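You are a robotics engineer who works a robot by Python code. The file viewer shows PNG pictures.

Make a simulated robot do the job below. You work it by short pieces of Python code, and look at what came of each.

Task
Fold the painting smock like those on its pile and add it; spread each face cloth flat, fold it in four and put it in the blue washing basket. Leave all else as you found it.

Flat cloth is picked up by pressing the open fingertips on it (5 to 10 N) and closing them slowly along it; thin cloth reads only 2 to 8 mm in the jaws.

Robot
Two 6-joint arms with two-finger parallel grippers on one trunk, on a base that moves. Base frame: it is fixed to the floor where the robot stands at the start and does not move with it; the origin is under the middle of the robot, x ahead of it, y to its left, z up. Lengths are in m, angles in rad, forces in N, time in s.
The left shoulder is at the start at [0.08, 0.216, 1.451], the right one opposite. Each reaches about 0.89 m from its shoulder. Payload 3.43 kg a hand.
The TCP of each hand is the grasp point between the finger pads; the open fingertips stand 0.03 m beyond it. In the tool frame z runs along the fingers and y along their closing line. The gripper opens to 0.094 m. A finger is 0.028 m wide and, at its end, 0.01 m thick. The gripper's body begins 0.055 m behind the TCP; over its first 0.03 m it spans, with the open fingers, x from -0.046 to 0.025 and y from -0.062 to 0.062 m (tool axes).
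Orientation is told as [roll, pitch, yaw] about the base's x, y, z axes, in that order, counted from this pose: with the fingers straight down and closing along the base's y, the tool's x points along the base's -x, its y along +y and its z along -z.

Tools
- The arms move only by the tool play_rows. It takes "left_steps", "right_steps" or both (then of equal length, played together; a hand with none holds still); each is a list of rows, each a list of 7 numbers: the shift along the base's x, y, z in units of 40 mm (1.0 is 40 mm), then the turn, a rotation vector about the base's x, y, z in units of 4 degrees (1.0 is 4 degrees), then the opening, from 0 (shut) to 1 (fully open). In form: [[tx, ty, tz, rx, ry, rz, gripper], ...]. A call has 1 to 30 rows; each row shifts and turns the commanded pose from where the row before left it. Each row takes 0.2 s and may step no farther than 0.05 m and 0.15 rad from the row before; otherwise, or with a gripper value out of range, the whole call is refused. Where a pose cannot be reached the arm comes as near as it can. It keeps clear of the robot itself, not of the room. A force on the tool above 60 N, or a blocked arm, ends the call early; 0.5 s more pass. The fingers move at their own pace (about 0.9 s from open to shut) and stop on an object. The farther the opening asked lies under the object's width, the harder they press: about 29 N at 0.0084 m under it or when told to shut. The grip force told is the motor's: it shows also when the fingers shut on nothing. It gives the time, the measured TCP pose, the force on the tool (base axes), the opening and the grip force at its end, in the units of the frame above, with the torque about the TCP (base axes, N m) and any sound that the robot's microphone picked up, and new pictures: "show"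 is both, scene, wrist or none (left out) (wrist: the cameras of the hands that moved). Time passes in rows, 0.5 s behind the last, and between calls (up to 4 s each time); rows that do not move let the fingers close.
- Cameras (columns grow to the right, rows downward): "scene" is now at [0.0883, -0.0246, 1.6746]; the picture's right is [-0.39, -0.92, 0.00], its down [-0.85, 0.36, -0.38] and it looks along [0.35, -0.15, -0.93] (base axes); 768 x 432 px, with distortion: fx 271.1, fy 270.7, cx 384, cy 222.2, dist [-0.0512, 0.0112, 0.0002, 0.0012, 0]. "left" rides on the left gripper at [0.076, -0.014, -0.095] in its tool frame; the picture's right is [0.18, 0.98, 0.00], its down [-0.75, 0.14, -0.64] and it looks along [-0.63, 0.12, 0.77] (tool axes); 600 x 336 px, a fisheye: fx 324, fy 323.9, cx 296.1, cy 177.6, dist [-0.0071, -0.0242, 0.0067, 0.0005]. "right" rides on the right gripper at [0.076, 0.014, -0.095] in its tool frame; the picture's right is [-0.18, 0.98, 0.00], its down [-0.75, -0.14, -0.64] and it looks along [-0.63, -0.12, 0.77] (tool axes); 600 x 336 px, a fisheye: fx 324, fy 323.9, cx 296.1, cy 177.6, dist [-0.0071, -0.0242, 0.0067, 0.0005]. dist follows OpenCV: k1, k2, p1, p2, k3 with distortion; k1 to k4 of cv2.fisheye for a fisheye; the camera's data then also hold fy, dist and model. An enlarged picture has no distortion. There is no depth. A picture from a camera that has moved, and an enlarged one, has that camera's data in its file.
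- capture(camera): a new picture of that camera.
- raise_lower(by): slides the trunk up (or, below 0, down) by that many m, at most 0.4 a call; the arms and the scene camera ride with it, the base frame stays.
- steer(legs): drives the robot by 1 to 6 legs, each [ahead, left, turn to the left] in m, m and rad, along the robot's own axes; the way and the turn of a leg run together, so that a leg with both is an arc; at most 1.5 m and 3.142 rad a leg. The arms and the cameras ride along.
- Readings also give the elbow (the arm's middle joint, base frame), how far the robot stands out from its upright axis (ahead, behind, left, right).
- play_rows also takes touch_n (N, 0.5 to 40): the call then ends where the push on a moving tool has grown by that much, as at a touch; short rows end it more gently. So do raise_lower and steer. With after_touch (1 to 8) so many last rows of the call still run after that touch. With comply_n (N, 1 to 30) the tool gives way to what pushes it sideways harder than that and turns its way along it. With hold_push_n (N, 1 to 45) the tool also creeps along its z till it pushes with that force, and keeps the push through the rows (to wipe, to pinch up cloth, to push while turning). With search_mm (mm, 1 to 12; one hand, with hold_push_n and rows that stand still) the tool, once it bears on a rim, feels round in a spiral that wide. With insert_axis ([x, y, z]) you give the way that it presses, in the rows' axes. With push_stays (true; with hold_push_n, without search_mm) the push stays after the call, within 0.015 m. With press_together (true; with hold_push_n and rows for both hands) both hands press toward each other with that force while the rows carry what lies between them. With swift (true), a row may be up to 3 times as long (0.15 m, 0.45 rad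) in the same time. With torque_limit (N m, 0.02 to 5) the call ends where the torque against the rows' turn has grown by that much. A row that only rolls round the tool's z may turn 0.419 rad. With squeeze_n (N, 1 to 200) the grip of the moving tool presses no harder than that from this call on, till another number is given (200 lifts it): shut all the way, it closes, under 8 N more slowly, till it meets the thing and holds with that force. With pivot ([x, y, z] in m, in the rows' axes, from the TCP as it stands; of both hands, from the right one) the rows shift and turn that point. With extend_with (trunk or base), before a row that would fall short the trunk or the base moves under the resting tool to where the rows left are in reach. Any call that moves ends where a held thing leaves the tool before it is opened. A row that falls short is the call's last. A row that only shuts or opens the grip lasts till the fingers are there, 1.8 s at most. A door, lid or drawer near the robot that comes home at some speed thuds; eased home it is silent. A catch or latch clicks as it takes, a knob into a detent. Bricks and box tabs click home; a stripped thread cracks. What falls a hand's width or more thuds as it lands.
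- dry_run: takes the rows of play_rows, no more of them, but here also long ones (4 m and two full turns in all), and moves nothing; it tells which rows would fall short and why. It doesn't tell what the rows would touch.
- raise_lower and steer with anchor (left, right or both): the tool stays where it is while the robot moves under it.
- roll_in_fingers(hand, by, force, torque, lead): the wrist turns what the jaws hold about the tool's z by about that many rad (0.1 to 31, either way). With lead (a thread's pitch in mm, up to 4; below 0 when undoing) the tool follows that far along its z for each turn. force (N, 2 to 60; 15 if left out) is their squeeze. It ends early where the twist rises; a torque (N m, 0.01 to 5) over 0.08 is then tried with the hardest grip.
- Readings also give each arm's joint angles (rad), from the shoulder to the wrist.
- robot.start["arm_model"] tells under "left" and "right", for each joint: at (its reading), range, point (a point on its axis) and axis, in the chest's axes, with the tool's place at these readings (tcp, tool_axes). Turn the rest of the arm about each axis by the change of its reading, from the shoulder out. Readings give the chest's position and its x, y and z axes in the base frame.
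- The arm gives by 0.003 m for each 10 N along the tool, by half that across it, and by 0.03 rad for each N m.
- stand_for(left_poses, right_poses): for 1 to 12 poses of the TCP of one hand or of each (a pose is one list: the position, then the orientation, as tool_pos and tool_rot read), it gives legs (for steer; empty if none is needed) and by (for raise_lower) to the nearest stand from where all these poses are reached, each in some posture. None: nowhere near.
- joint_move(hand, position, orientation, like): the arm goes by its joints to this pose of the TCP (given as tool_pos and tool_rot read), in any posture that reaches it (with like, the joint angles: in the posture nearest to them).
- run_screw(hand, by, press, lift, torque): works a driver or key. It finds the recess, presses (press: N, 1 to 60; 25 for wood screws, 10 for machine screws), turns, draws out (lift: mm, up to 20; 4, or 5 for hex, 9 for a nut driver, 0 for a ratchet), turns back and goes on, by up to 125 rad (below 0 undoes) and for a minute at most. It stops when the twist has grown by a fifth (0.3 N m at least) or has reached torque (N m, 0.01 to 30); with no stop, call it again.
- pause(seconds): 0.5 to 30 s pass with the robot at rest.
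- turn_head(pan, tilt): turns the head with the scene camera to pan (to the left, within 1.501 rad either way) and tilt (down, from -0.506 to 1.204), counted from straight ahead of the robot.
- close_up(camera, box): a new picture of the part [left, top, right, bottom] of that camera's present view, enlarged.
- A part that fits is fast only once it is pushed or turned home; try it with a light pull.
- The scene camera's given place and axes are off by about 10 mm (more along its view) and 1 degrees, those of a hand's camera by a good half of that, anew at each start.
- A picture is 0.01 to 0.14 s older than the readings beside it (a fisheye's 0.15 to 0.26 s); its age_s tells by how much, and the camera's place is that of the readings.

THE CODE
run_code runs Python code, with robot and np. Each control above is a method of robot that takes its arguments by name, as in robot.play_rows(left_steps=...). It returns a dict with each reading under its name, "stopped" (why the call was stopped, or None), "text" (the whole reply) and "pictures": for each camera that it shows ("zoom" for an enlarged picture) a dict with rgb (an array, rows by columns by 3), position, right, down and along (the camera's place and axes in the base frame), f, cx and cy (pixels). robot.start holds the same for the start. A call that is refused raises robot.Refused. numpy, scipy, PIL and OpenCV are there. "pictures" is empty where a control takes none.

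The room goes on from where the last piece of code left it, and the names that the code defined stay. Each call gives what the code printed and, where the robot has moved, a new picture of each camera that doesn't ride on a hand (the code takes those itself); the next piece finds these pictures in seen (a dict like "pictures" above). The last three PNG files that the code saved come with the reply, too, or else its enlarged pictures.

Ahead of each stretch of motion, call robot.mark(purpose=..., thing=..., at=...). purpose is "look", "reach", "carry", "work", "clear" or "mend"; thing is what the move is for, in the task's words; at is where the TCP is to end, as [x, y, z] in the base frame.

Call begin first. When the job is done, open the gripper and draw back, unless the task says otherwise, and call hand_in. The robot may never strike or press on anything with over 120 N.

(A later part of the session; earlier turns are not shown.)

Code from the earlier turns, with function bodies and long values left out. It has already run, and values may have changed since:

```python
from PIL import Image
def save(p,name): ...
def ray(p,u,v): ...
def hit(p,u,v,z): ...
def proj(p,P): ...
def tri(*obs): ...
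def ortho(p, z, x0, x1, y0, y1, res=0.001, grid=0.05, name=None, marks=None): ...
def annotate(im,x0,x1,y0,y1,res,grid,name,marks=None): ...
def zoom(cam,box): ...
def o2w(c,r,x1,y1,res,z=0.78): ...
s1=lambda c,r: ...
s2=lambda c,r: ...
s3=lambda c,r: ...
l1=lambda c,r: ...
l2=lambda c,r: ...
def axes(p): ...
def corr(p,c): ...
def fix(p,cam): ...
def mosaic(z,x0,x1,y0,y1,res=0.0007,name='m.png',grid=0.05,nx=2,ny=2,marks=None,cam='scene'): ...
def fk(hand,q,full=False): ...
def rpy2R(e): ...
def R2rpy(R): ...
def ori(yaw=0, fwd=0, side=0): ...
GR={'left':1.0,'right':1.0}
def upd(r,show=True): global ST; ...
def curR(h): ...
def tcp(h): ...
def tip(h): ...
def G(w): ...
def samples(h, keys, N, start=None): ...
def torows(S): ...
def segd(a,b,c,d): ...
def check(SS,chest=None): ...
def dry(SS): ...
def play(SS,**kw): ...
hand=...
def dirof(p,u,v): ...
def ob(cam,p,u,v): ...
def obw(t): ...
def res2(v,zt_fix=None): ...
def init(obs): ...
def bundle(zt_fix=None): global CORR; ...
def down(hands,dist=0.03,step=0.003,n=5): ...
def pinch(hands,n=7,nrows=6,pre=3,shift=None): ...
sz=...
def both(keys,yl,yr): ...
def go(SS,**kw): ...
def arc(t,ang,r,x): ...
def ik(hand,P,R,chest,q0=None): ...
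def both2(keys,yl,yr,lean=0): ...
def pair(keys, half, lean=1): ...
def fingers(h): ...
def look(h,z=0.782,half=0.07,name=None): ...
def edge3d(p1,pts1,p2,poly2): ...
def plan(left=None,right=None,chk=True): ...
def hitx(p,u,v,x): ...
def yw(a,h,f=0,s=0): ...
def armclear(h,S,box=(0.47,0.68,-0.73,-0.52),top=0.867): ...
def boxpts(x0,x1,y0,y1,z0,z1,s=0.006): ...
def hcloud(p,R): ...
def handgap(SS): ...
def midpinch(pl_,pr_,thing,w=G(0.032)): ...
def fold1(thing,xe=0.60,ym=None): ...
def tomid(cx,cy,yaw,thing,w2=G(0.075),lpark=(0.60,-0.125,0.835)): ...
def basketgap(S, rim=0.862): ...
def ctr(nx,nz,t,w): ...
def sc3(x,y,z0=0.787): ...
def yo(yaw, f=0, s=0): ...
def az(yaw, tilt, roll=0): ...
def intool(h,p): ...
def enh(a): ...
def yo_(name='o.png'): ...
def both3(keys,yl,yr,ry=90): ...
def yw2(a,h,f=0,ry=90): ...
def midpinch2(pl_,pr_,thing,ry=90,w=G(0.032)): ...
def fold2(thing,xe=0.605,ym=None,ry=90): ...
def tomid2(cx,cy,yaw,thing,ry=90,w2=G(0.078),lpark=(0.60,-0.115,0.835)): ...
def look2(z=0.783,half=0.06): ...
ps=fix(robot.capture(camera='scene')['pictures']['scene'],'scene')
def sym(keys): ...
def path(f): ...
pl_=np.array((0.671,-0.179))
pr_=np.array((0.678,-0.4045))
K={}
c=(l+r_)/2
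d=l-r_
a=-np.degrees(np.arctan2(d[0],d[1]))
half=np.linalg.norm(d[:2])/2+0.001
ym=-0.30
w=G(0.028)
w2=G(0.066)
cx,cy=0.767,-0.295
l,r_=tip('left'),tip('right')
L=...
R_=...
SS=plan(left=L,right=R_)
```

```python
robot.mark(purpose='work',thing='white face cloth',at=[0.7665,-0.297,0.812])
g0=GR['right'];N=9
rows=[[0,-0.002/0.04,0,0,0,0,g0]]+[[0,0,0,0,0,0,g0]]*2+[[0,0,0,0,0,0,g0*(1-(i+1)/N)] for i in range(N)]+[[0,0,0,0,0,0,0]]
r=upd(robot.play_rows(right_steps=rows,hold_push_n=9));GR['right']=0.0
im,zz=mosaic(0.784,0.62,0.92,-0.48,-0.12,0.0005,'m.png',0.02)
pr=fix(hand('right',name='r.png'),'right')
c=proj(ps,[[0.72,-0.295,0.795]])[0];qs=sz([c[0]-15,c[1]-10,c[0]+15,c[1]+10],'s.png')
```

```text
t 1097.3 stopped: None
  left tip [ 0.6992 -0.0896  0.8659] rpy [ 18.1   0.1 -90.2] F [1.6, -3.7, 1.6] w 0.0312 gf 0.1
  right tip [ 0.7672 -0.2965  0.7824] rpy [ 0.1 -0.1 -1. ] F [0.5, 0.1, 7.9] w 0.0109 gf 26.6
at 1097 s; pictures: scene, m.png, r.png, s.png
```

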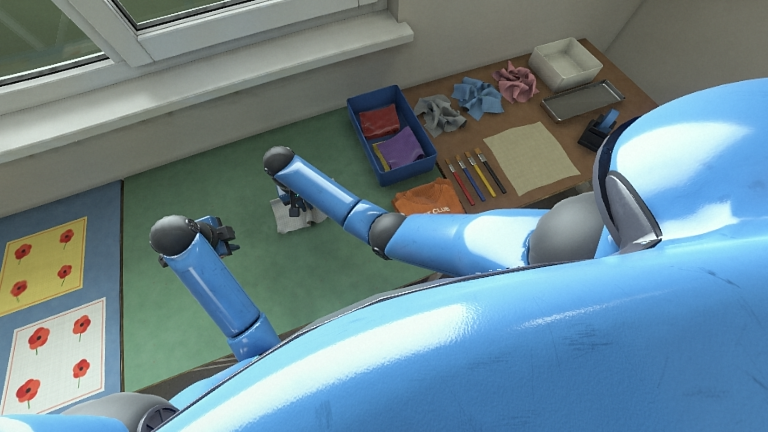

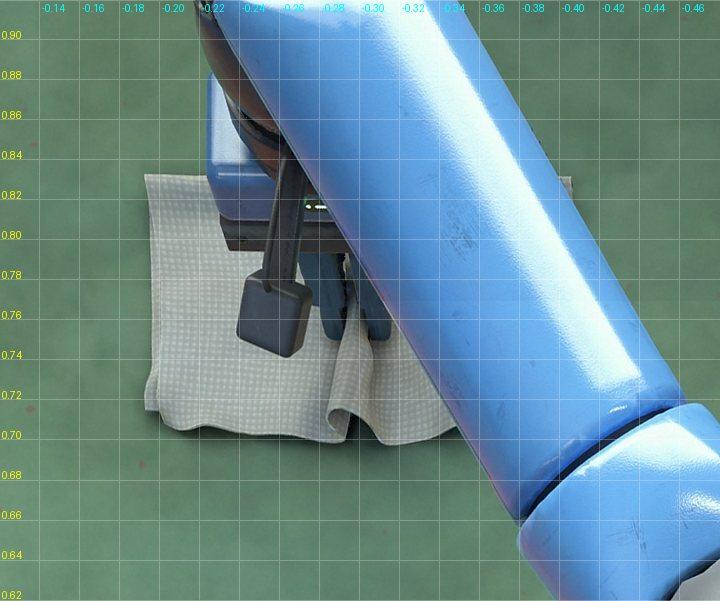

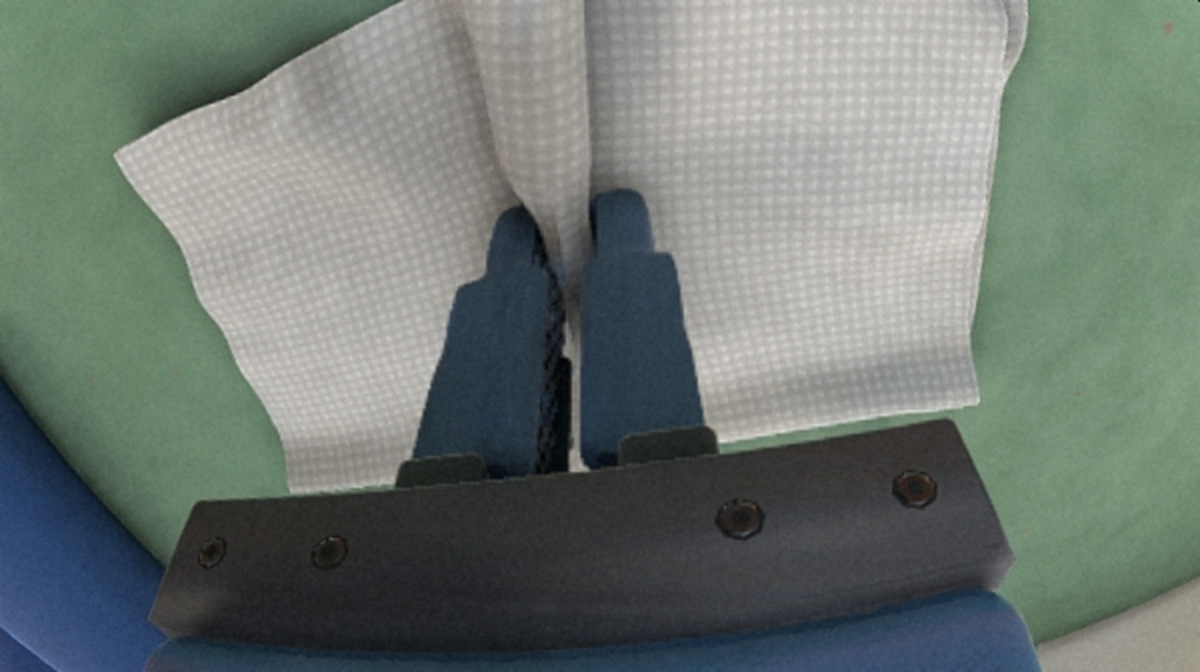

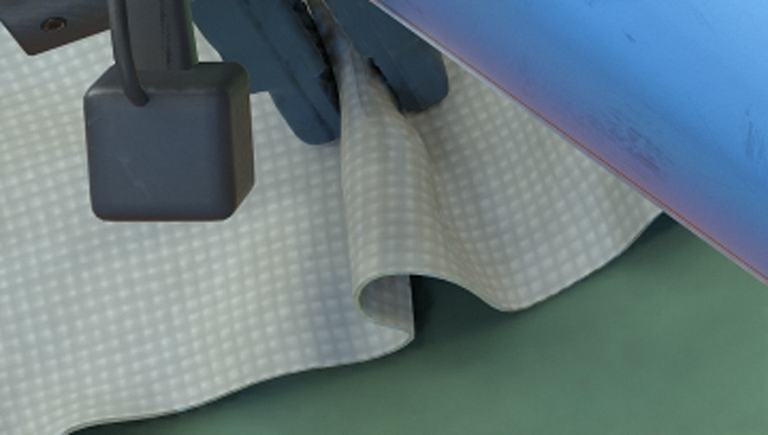

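```python
t0=tip('right')
SS=plan(right=[(2,t0+[0,0,0.003],curR('right'),0),(6,[0.768,-0.2965,0.826],ori(-1,3),0)])
robot.mark(purpose='carry',thing='white face cloth',at=[0.964,-0.677,0.842])
go(SS)
pr=fix(hand('right',name='r.png'),'right')
c=proj(ps,[[0.73,-0.28,0.80]])[0];qs=sz([c[0]-24,c[1]-16,c[0]+24,c[1]+16],'s.png')
pl=fix(hand('left',name='l.png'),'left')
```

```text
left max step 0.000 m 0.000 rad unreached [] camlow 0.960 q [ 0.21  0.01  0.    2.16  0.07 -1.86 -1.75]
right max step 0.014 m 0.017 rad unreached [] camlow 0.882 q [-0.58  0.54  0.    1.31 -0.03 -1.81  0.59]
arm axes gap min 0.225 at 6
every row is in reach
t 1098.9 stopped: None
  left tip [ 0.6998 -0.0895  0.8656] rpy [ 18.    0.1 -90.2] F [1.4, -3.5, 1.4] w 0.0312 gf 0.1
  right tip [ 0.7679 -0.2971  0.8222] rpy [-0.1 -2.8 -0.9] F [-0.2, 1.1, 0.4] w 0.0039 gf 5.2
at 1099 s; pictures: scene, r.png, s.png, l.png
```

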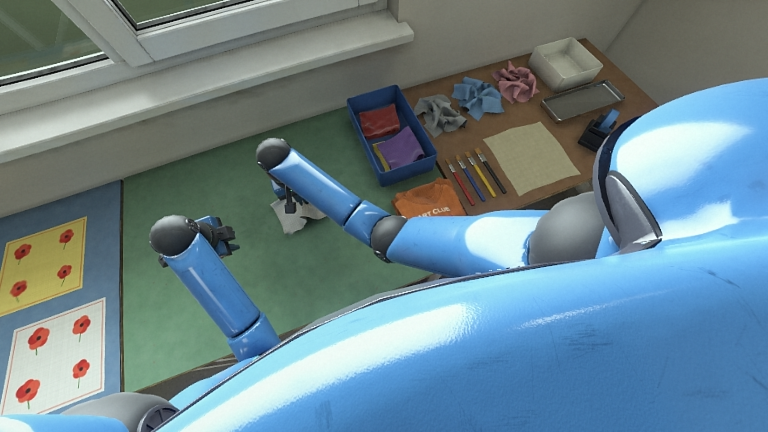

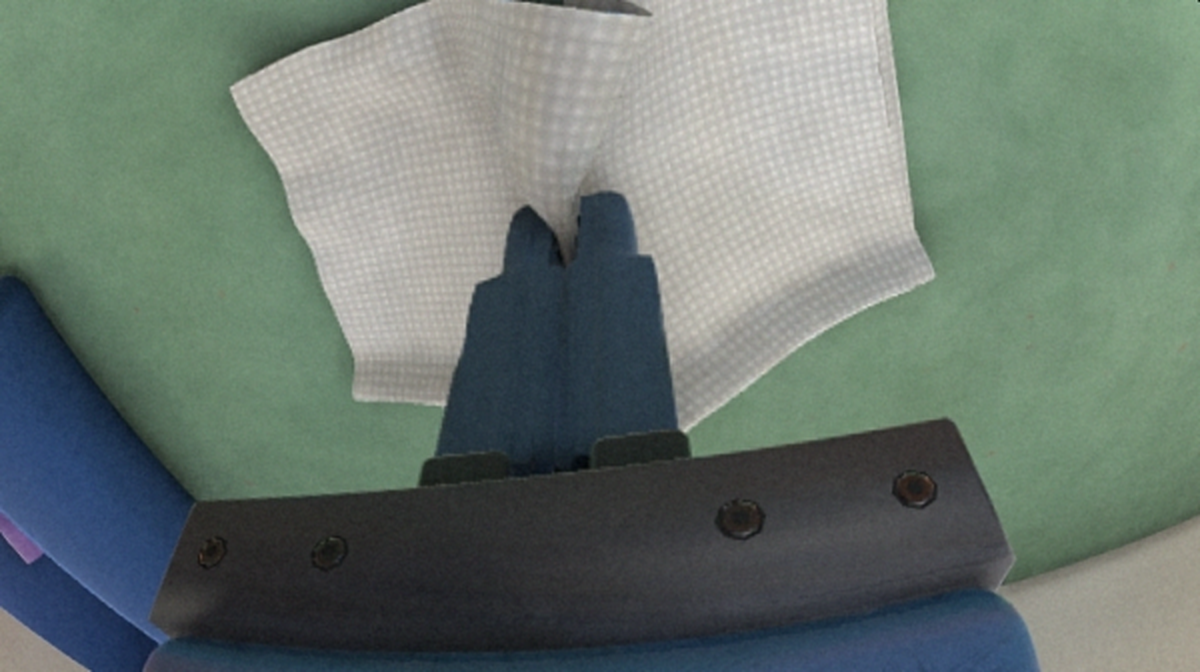

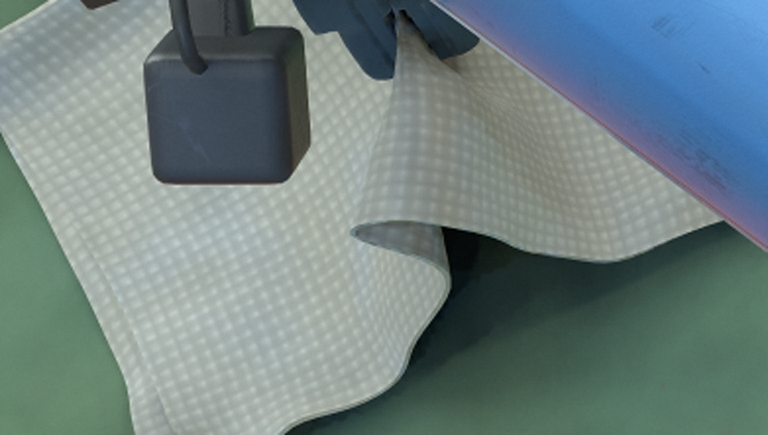

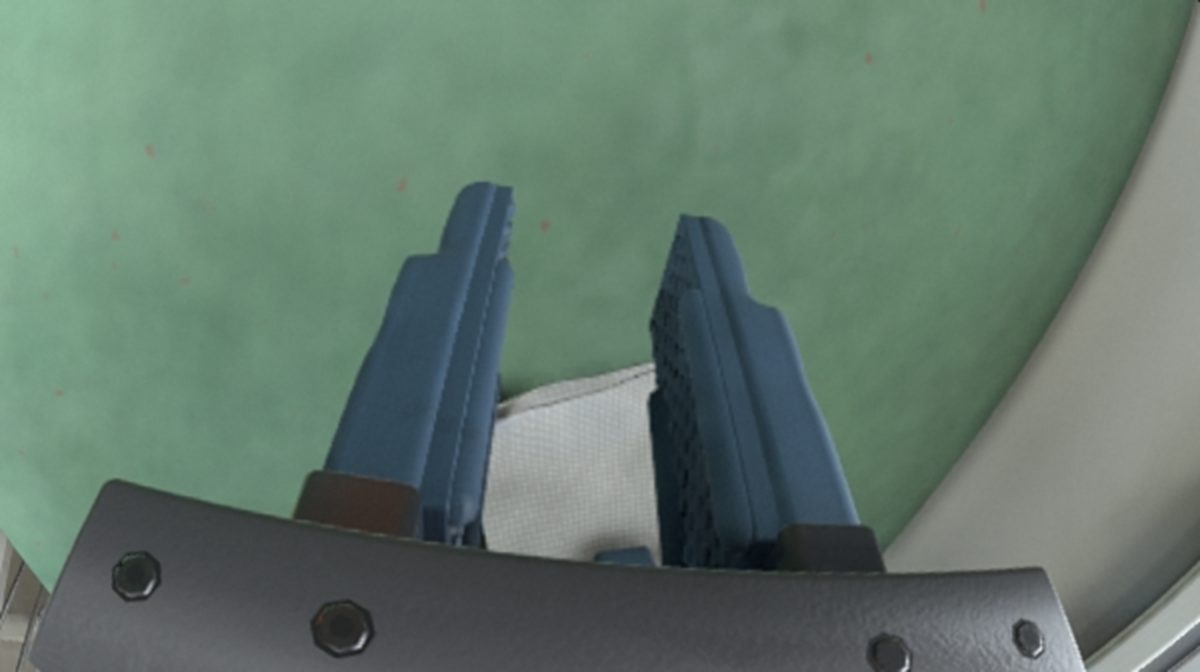

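```python
SS=plan(right=[(3,[0.772,-0.297,0.858],ori(-0.5,8),0),(7,[0.785,-0.303,0.905],ori(0,15),0)])
go(SS)
pr=fix(hand('right',name='r.png'),'right')
c=proj(ps,[[0.765,-0.30,0.85]])[0];qs=sz([c[0]-36,c[1]-24,c[0]+36,c[1]+24],'s.png')
pl=fix(hand('left',name='l.png'),'left')
```

```text
left max step 0.000 m 0.000 rad unreached [] camlow 0.960 q [ 0.21  0.01  0.    2.16  0.06 -1.87 -1.75]
right max step 0.016 m 0.040 rad unreached [] camlow 0.918 q [-0.6   0.51  0.    1.59 -0.15 -1.88  0.54]
arm axes gap min 0.224 at 3
every row is in reach
t 1100.6 stopped: None
  left tip [ 0.6997 -0.0895  0.8656] rpy [ 18.    0.1 -90.2] F [1.5, -3.4, 1.4] w 0.0312 gf 0.1
  right tip [ 0.7845 -0.3029  0.9052] rpy [  0.1 -14.8  -0.1] F [3.8, 0.5, 0.4] w 0.0039 gf 5.7
at 1102 s; pictures: scene, r.png, s.png, l.png
```

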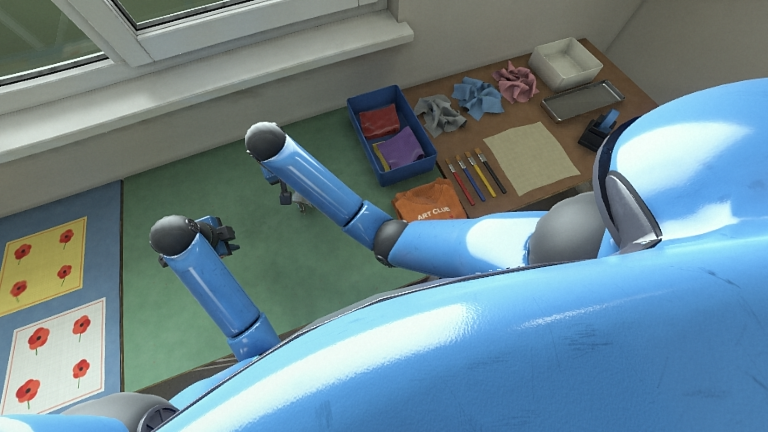

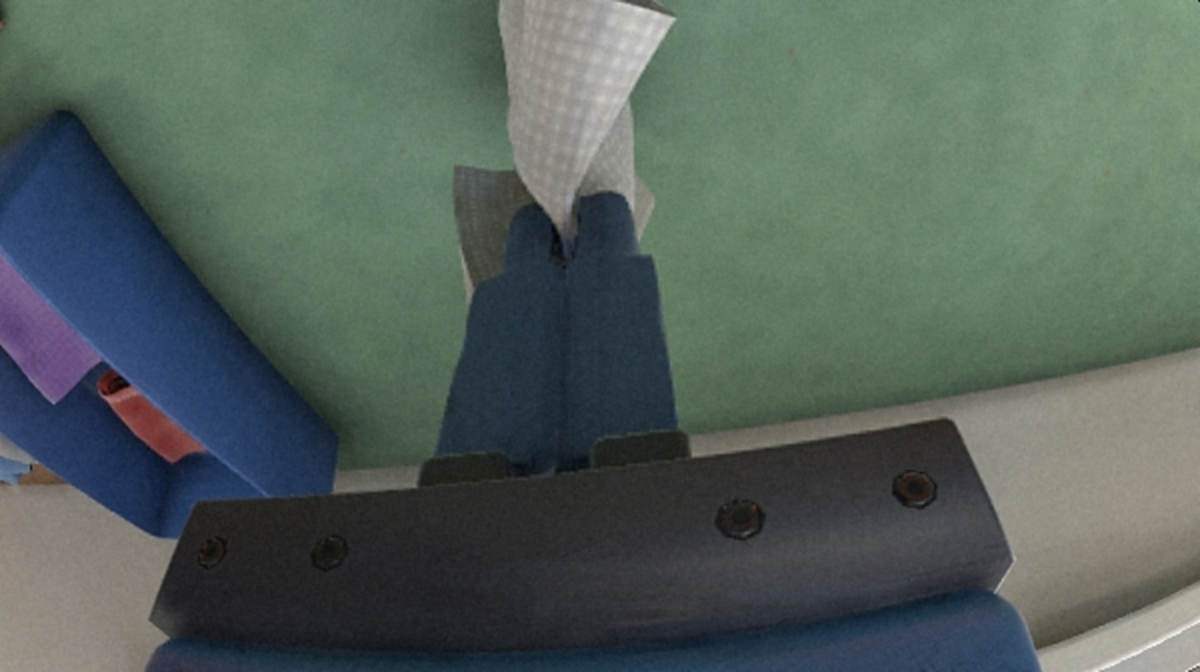

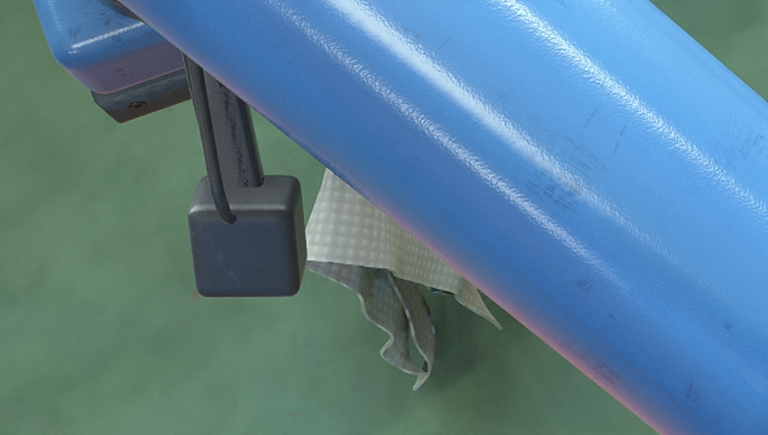

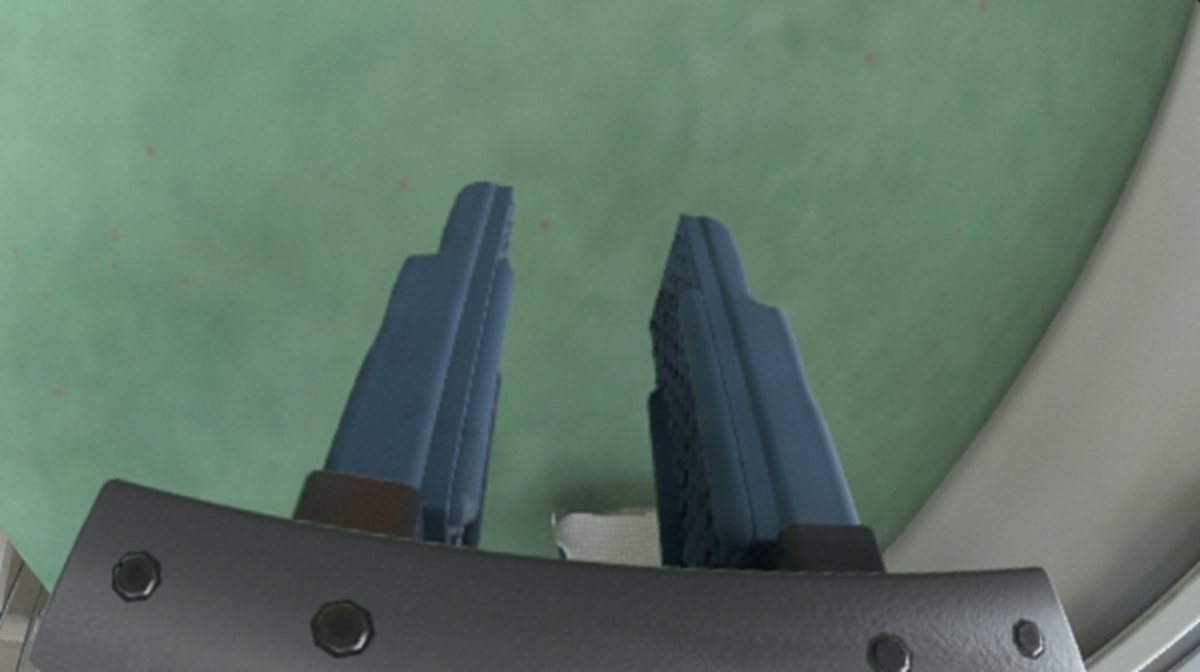

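```python
xc=0.972
SS=plan(right=[(4,[0.83,-0.325,0.91],ori(0,14),0),(9,[0.92,-0.39,0.91],ori(0,13,1),0),(13,[xc,-0.452,0.90],ori(0,13,3),0)]);basketgap(SS['right'])
go(SS)
pr=fix(hand('right',name='r.png'),'right')
c=proj(ps,[[xc,-0.452,0.85]])[0];qs2=sz([c[0]-36,c[1]-22,c[0]+36,c[1]+32],'s.png')
```

```text
left max step 0.000 m 0.000 rad unreached [] camlow 0.960 q [ 0.21  0.01  0.    2.16  0.06 -1.87 -1.75]
right max step 0.027 m 0.012 rad unreached [] camlow 0.980 q [-0.2   0.88  0.    0.9   0.01 -1.55  0.2 ]
arm axes gap min 0.235 at 0
hand to basket/sill min 0.050 at 13
every row is in reach
t 1105.3 stopped: None
  left tip [ 0.7001 -0.0898  0.8652] rpy [ 18.    0.1 -90.2] F [2.0, -3.4, 1.5] w 0.0312 gf 0.0
  right tip [ 0.9722 -0.4521  0.9   ] rpy [  2.9 -13.4   0. ] F [3.5, 0.7, 1.6] w 0.0039 gf 5.1
at 1106 s; pictures: scene, r.png, s.png
```

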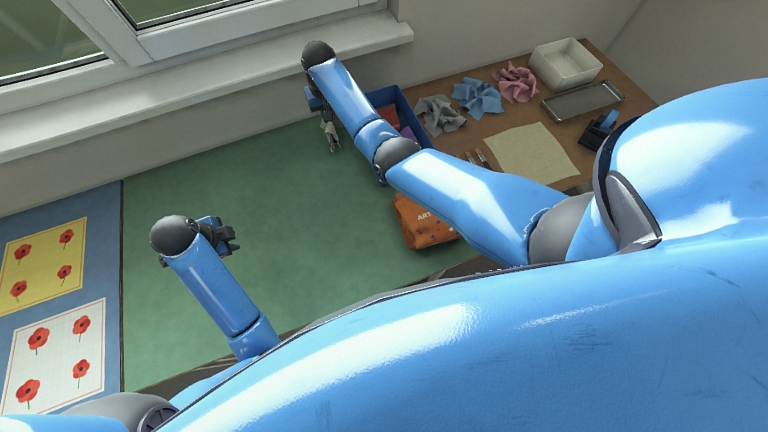

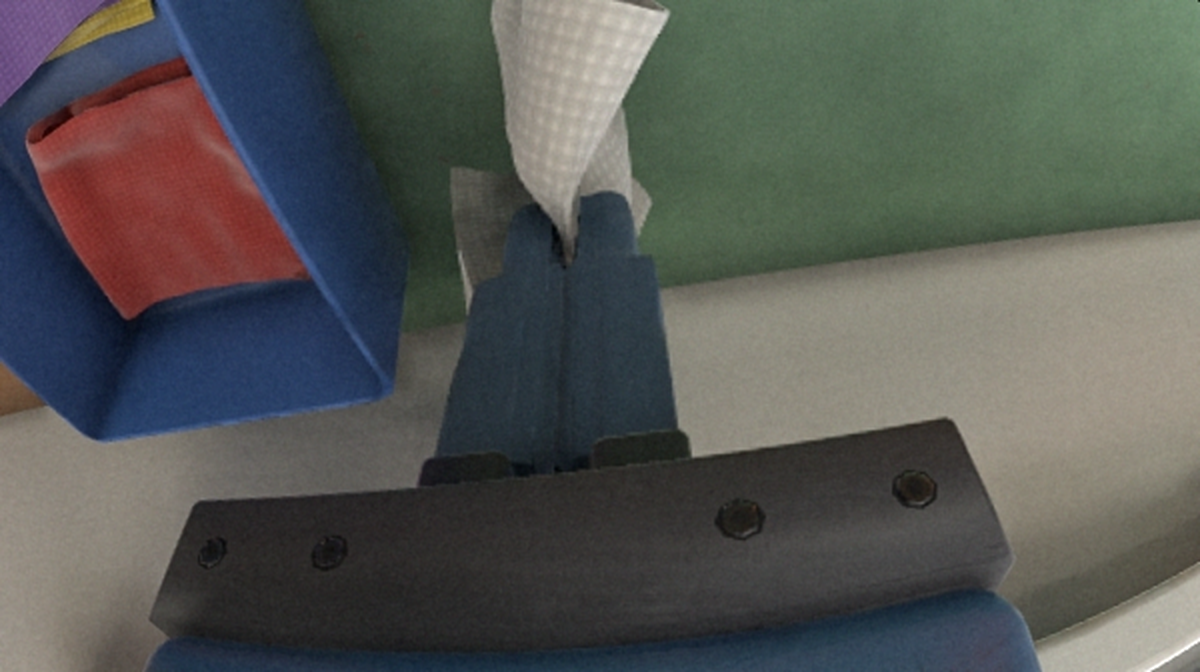

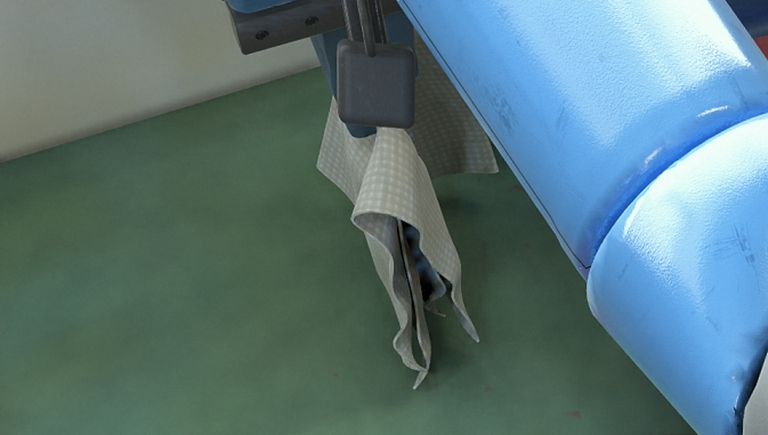

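```python
print(tri((qs2,498,172),(pr,451/2,168/2)))
print(tri((qs2,317,167),(pr,651/2,205/2)))
print(tri((qs2,351,216),(pr,668/2,10/2)))
print(hit(qs2,415,389,0.79),hit(qs2,478,343,0.795))
```

```text
(array([ 1.016 , -0.5039,  0.7918]), [0.0001, 0.0001])
(array([ 1.0507, -0.4282,  0.7954]), [0.0022, 0.0022])
(array([ 0.9171, -0.4282,  0.8996]), [0.0015, 0.0015])
[ 0.91873258 -0.43256221  0.79      ] [ 0.92683738 -0.46478821  0.795     ]
at 1106 s; pictures: none, as the robot has not moved
```

```python
x0=0.966;f=12
K=[(3,[x0+0.002,-0.492,0.889],ori(0,f,7),0),(6,[x0,-0.536,0.885],ori(0,f,10),0),(9,[x0,-0.58,0.882],ori(0,f,12),0),(12,[x0+0.002,-0.613,0.874],ori(0,f,12),0)]
SS=plan(right=K);basketgap(SS['right'])
go(SS)
pr=fix(hand('right',name='r.png'),'right')
uv=proj(ps,[[xc,-0.59,0.83]])[0]
qs=sz([uv[0]-36,uv[1]-24,uv[0]+36,uv[1]+24],'s.png')
```

```text
left max step 0.000 m 0.000 rad unreached [] camlow 0.959 q [ 0.2   0.01  0.    2.16  0.06 -1.86 -1.75]
right max step 0.018 m 0.032 rad unreached [] camlow 0.953 q [ 0.12  0.84  0.    0.89  0.23 -1.54 -0.11]
arm axes gap min 0.425 at 0
hand to basket/sill min 0.017 at 5
every row is in reach
t 1109.1 stopped: None
  left tip [ 0.7001 -0.0899  0.8653] rpy [ 18.    0.1 -90.2] F [1.8, -3.4, 1.4] w 0.0312 gf 0.1
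  right tip [ 0.9678 -0.6133  0.8733] rpy [ 12.3 -11.5  -1.7] F [1.7, 1.5, 1.8] w 0.0036 gf 4.9
at 1109 s; pictures: scene, r.png, s.png
```

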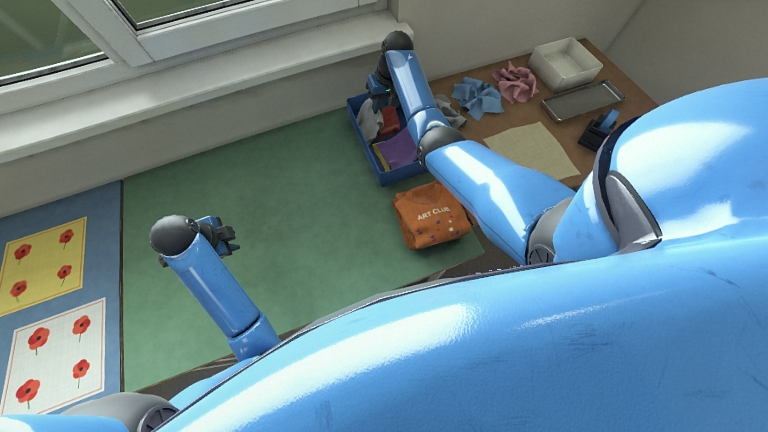

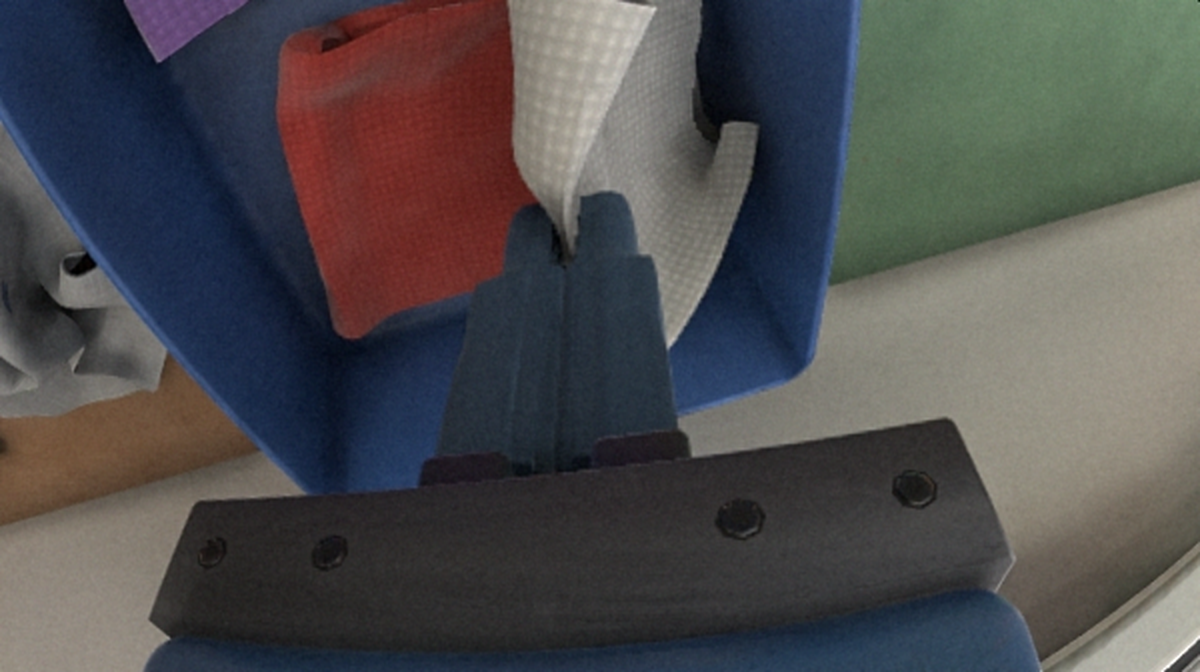

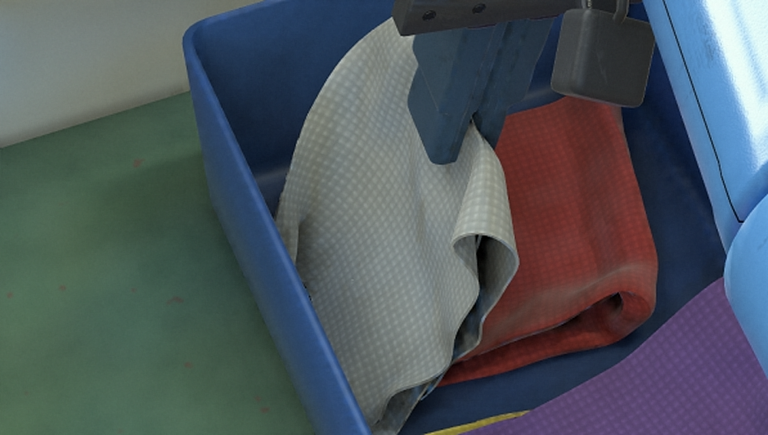

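```python
K=[(4,[0.972,-0.642,0.86],ori(0,f,12),0)]
SS=plan(right=K);basketgap(SS['right'])
go(SS)
pr=fix(hand('right',name='r.png'),'right')
qs=sz([uv[0]-36,uv[1]-24,uv[0]+36,uv[1]+24],'s.png')
```

```text
left max step 0.000 m 0.000 rad unreached [] camlow 0.959 q [ 0.2   0.01  0.    2.16  0.06 -1.86 -1.75]
right max step 0.011 m 0.004 rad unreached [] camlow 0.939 q [ 0.17  0.88  0.    0.77  0.24 -1.47 -0.17]
arm axes gap min 0.520 at 0
hand to basket/sill min 0.038 at 0
every row is in reach
t 1110.6 stopped: None
  left tip [ 0.7001 -0.0899  0.8653] rpy [ 18.    0.1 -90.2] F [1.8, -3.3, 1.6] w 0.0312 gf 0.2
  right tip [ 0.9722 -0.6418  0.86  ] rpy [ 12.5 -12.1  -1.2] F [2.0, 0.8, 3.1] w 0.0036 gf 5.0
at 1111 s; pictures: scene, r.png, s.png
```

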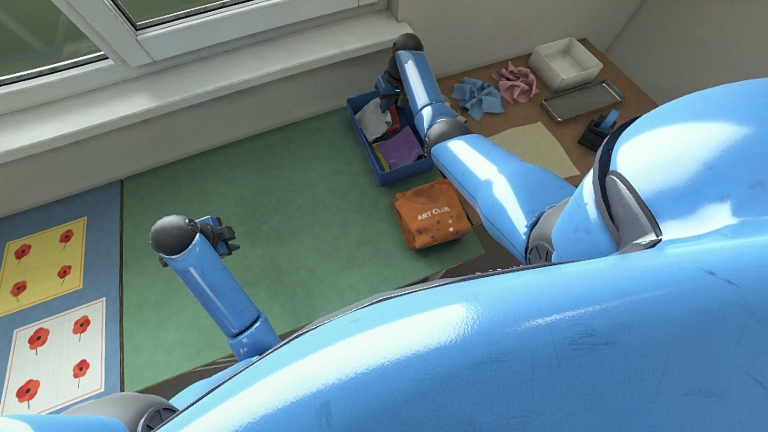

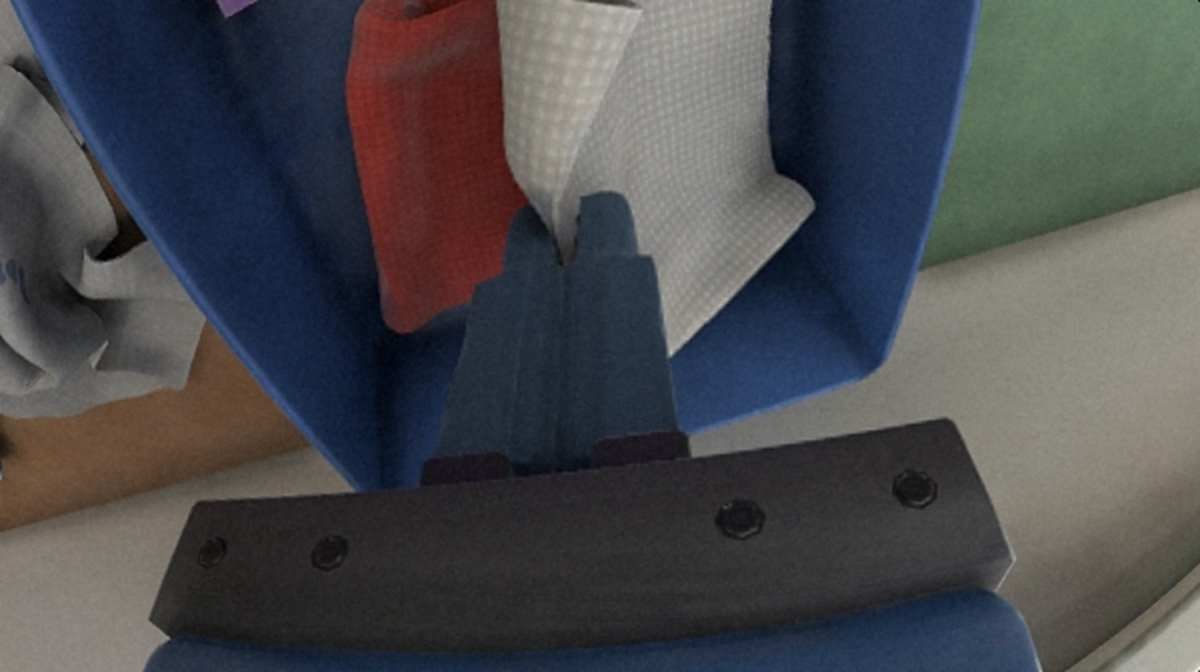

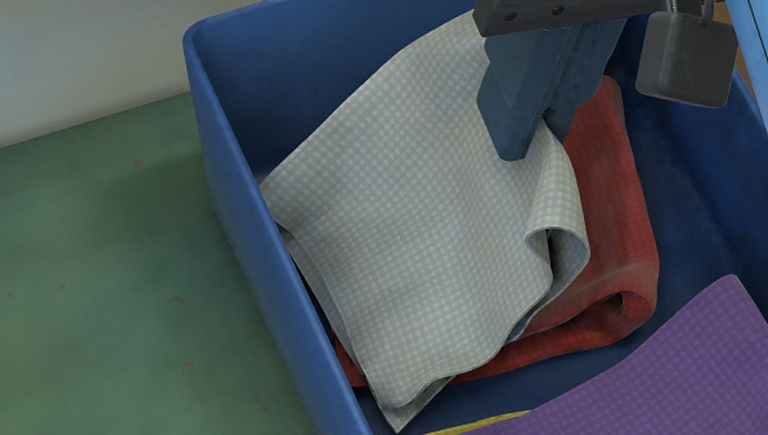

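```python
K=[(3,[0.973,-0.658,0.838],ori(0,f,11),0),(6,[0.973,-0.670,0.82],ori(0,11.5,9),0),(8,[0.973,-0.675,0.812],ori(0,11.5,7),0)]
SS=plan(right=K);basketgap(SS['right'])
go(SS)
pr=fix(hand('right',name='r.png'),'right')
qs=sz([uv[0]-30,uv[1]-24,uv[0]+42,uv[1]+24],'s.png')
```

```text
left max step 0.000 m 0.000 rad unreached [] camlow 0.959 q [ 0.2   0.01  0.    2.16  0.06 -1.86 -1.75]
right max step 0.011 m 0.021 rad unreached [] camlow 0.893 q [ 0.19  0.96  0.    0.47  0.16 -1.25 -0.23]
arm axes gap min 0.537 at 0
hand to basket/sill min 0.009 at 8
every row is in reach
t 1112.6 stopped: None
  left tip [ 0.7001 -0.0899  0.8653] rpy [ 18.    0.1 -90.2] F [1.8, -3.4, 1.5] w 0.0312 gf 0.0
  right tip [ 0.9735 -0.6751  0.8125] rpy [  6.9 -11.5  -0.4] F [1.5, 0.6, 1.5] w 0.0039 gf 6.0
at 1113 s; pictures: scene, r.png, s.png
```

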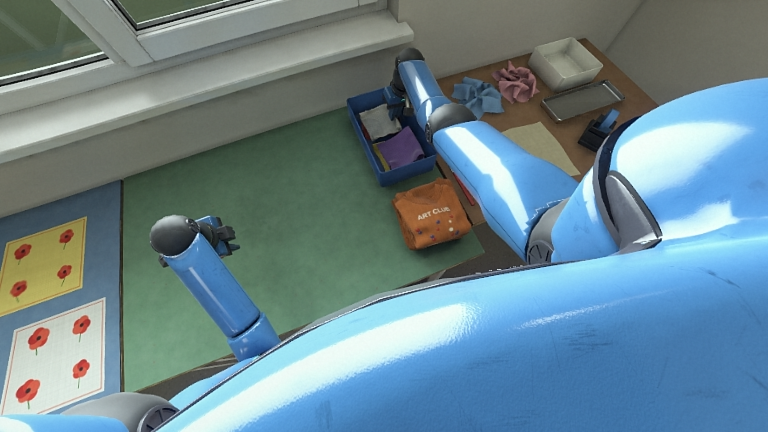

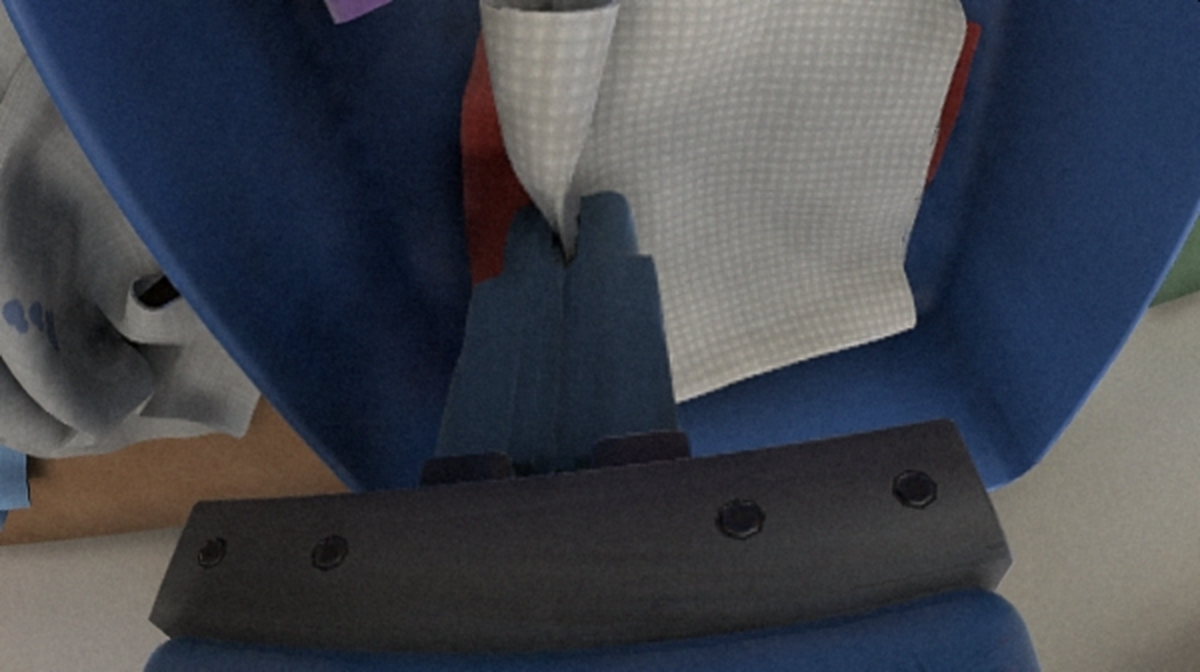

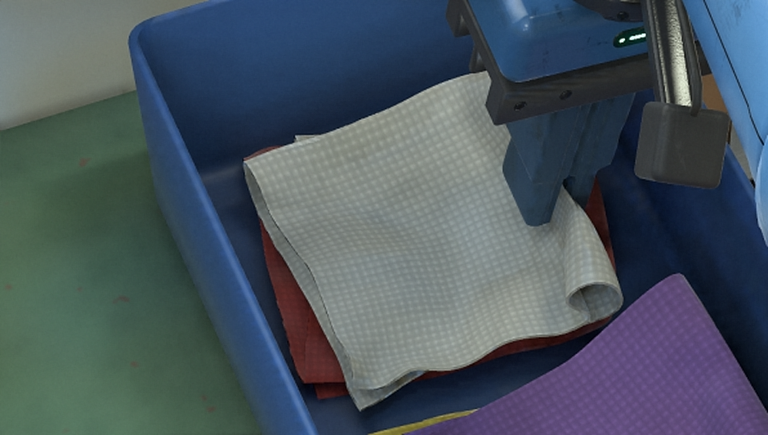

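```python
u1=proj(ps,[[1.025,-0.585,0.805]])[0];q1=sz([u1[0]-12,u1[1]-8,u1[0]+12,u1[1]+8],'s1.png')
u2=proj(ps,[[0.925,-0.585,0.805]])[0];q2=sz([u2[0]-14,u2[1]-10,u2[0]+14,u2[1]+10],'s2.png')
qr=sz([380,0,520,190],'r.png','right')
print(tri((qs,245,160),(pr,915/2,327/2)))
for z in(0.792,0.80,0.808): print(hit(qs,295,136,z))
```

```text
(array([ 1.0343, -0.5737,  0.811 ]), [0.0008, 0.0008])
[ 1.05598568 -0.60136188  0.792     ]
[ 1.04796997 -0.59912398  0.8       ]
[ 1.03995425 -0.59688608  0.808     ]
at 1113 s; pictures: s1.png, s2.png, r.png
```

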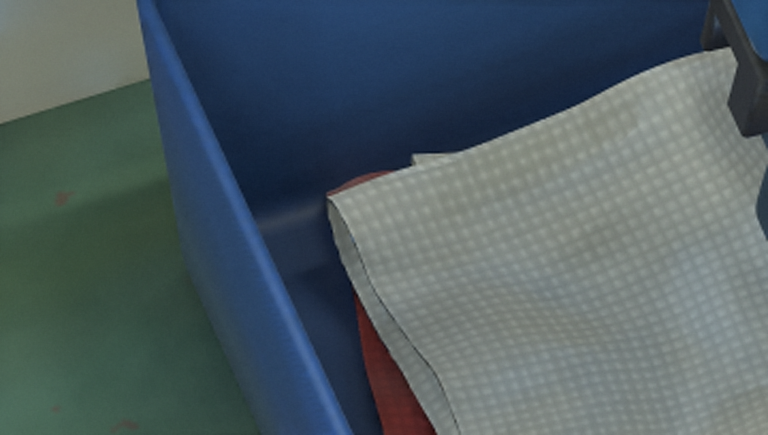

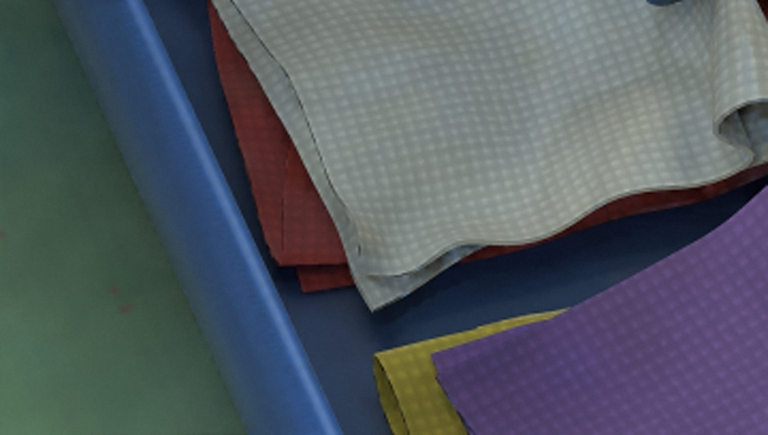

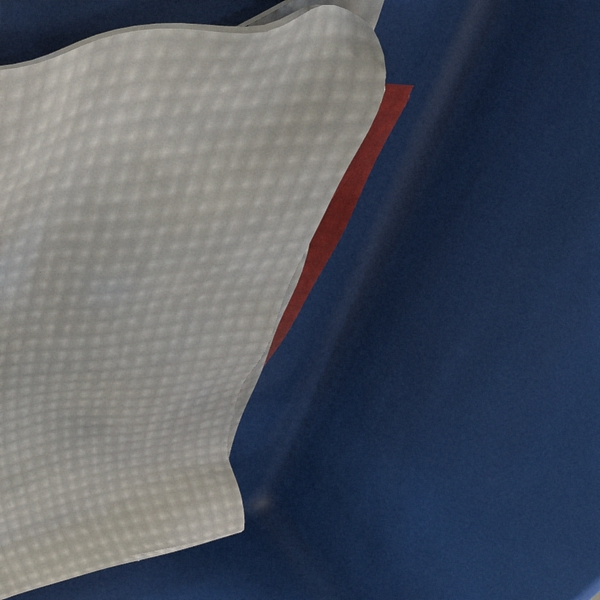

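```python
K=[(4,[0.973,-0.684,0.811],ori(0,11.5,2),0)]
SS=plan(right=K);basketgap(SS['right'])
go(SS)
pr=fix(hand('right',name='r.png'),'right')
qs=sz([uv[0]-30,uv[1]-24,uv[0]+42,uv[1]+24],'s.png')
q1=sz([u1[0]-12,u1[1]-8,u1[0]+12,u1[1]+8],'s1.png')
```

```text
left max step 0.000 m 0.000 rad unreached [] camlow 0.959 q [ 0.2   0.01  0.    2.16  0.06 -1.86 -1.75]
right max step 0.002 m 0.029 rad unreached [] camlow 0.893 q [ 0.17  0.94  0.    0.51  0.07 -1.26 -0.18]
arm axes gap min 0.543 at 4
hand to basket/sill min 0.004 at 4
every row is in reach
t 1113.8 stopped: None
  left tip [ 0.7001 -0.0899  0.8653] rpy [ 18.    0.1 -90.2] F [1.6, -3.3, 1.5] w 0.0312 gf 0.1
  right tip [ 0.9722 -0.6842  0.8108] rpy [  1.8 -11.6  -0.3] F [2.8, -0.2, 1.0] w 0.0039 gf 6.1
at 1114 s; pictures: scene, r.png, s.png, s1.png
```

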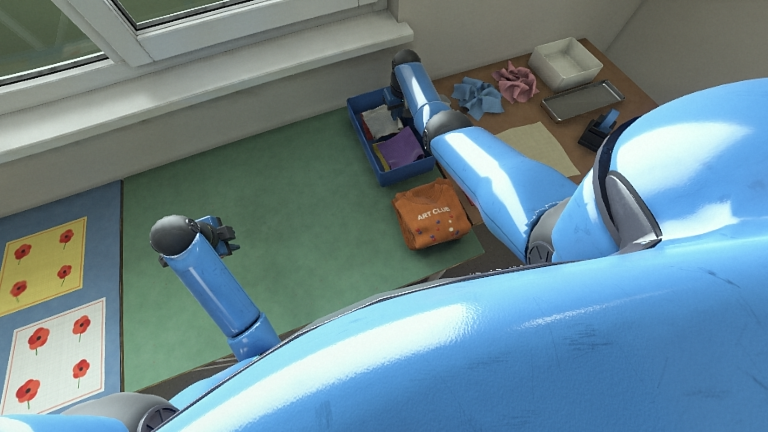

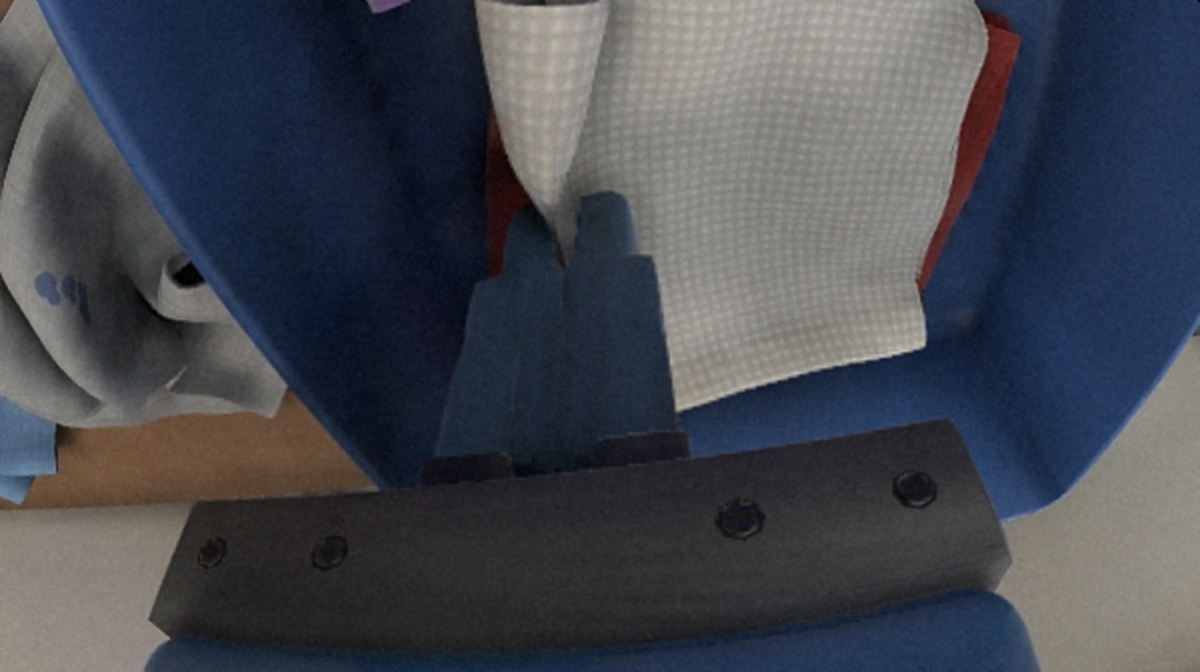

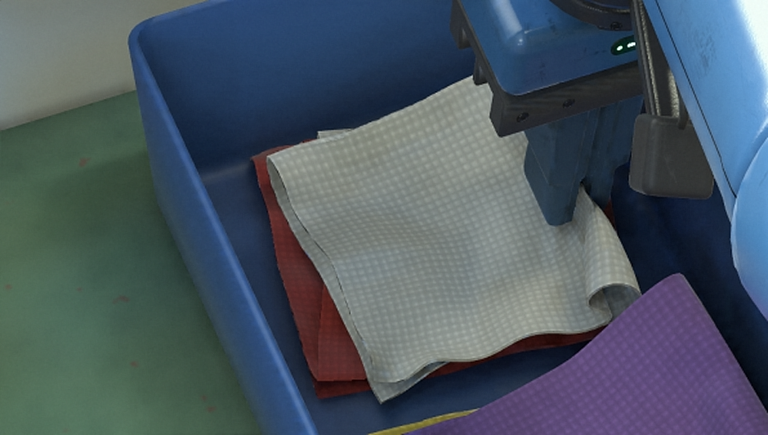

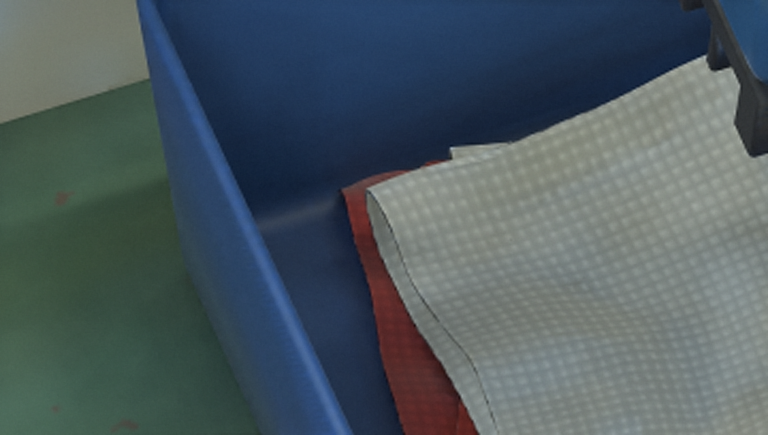

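```python
R=[(3,[0.9725,-0.677,0.809],ori(0,11.5,5),0),(6,[0.9725,-0.678,0.811],ori(0,11.5,6),G(0.022)),(9,[0.971,-0.681,0.821],ori(0,11.5,5),G(0.024)),(13,[0.966,-0.678,0.856],ori(0,12,3),G(0.024)),(17,[0.94,-0.645,0.90],ori(0,15,1),G(0.03))]
SS=plan(right=R);basketgap(SS['right'])
robot.mark(purpose='clear',thing='white face cloth',at=[0.932,-0.645,0.929])
go(SS)
pr=fix(hand('right',name='r.png'),'right')
qs=sz([uv[0]-30,uv[1]-24,uv[0]+42,uv[1]+24],'s.png')
```

```text
left max step 0.000 m 0.000 rad unreached [] camlow 0.959 q [ 0.2   0.01  0.    2.16  0.06 -1.86 -1.75]
right max step 0.021 m 0.025 rad unreached [] camlow 0.891 q [ 0.11  0.7   0.    1.23  0.05 -1.68 -0.1 ]
arm axes gap min 0.505 at 17
hand to basket/sill min 0.004 at 0
every row is in reach
t 1117.6 stopped: None
  left tip [ 0.7001 -0.0899  0.8654] rpy [ 18.    0.1 -90.2] F [2.0, -3.2, 1.3] w 0.0312 gf 0.1
  right tip [ 0.9405 -0.6443  0.9006] rpy [  1.3 -15.1  -0.2] F [1.6, 0.7, 0.5] w 0.0289 gf 0.0
at 1118 s; pictures: scene, r.png, s.png
```

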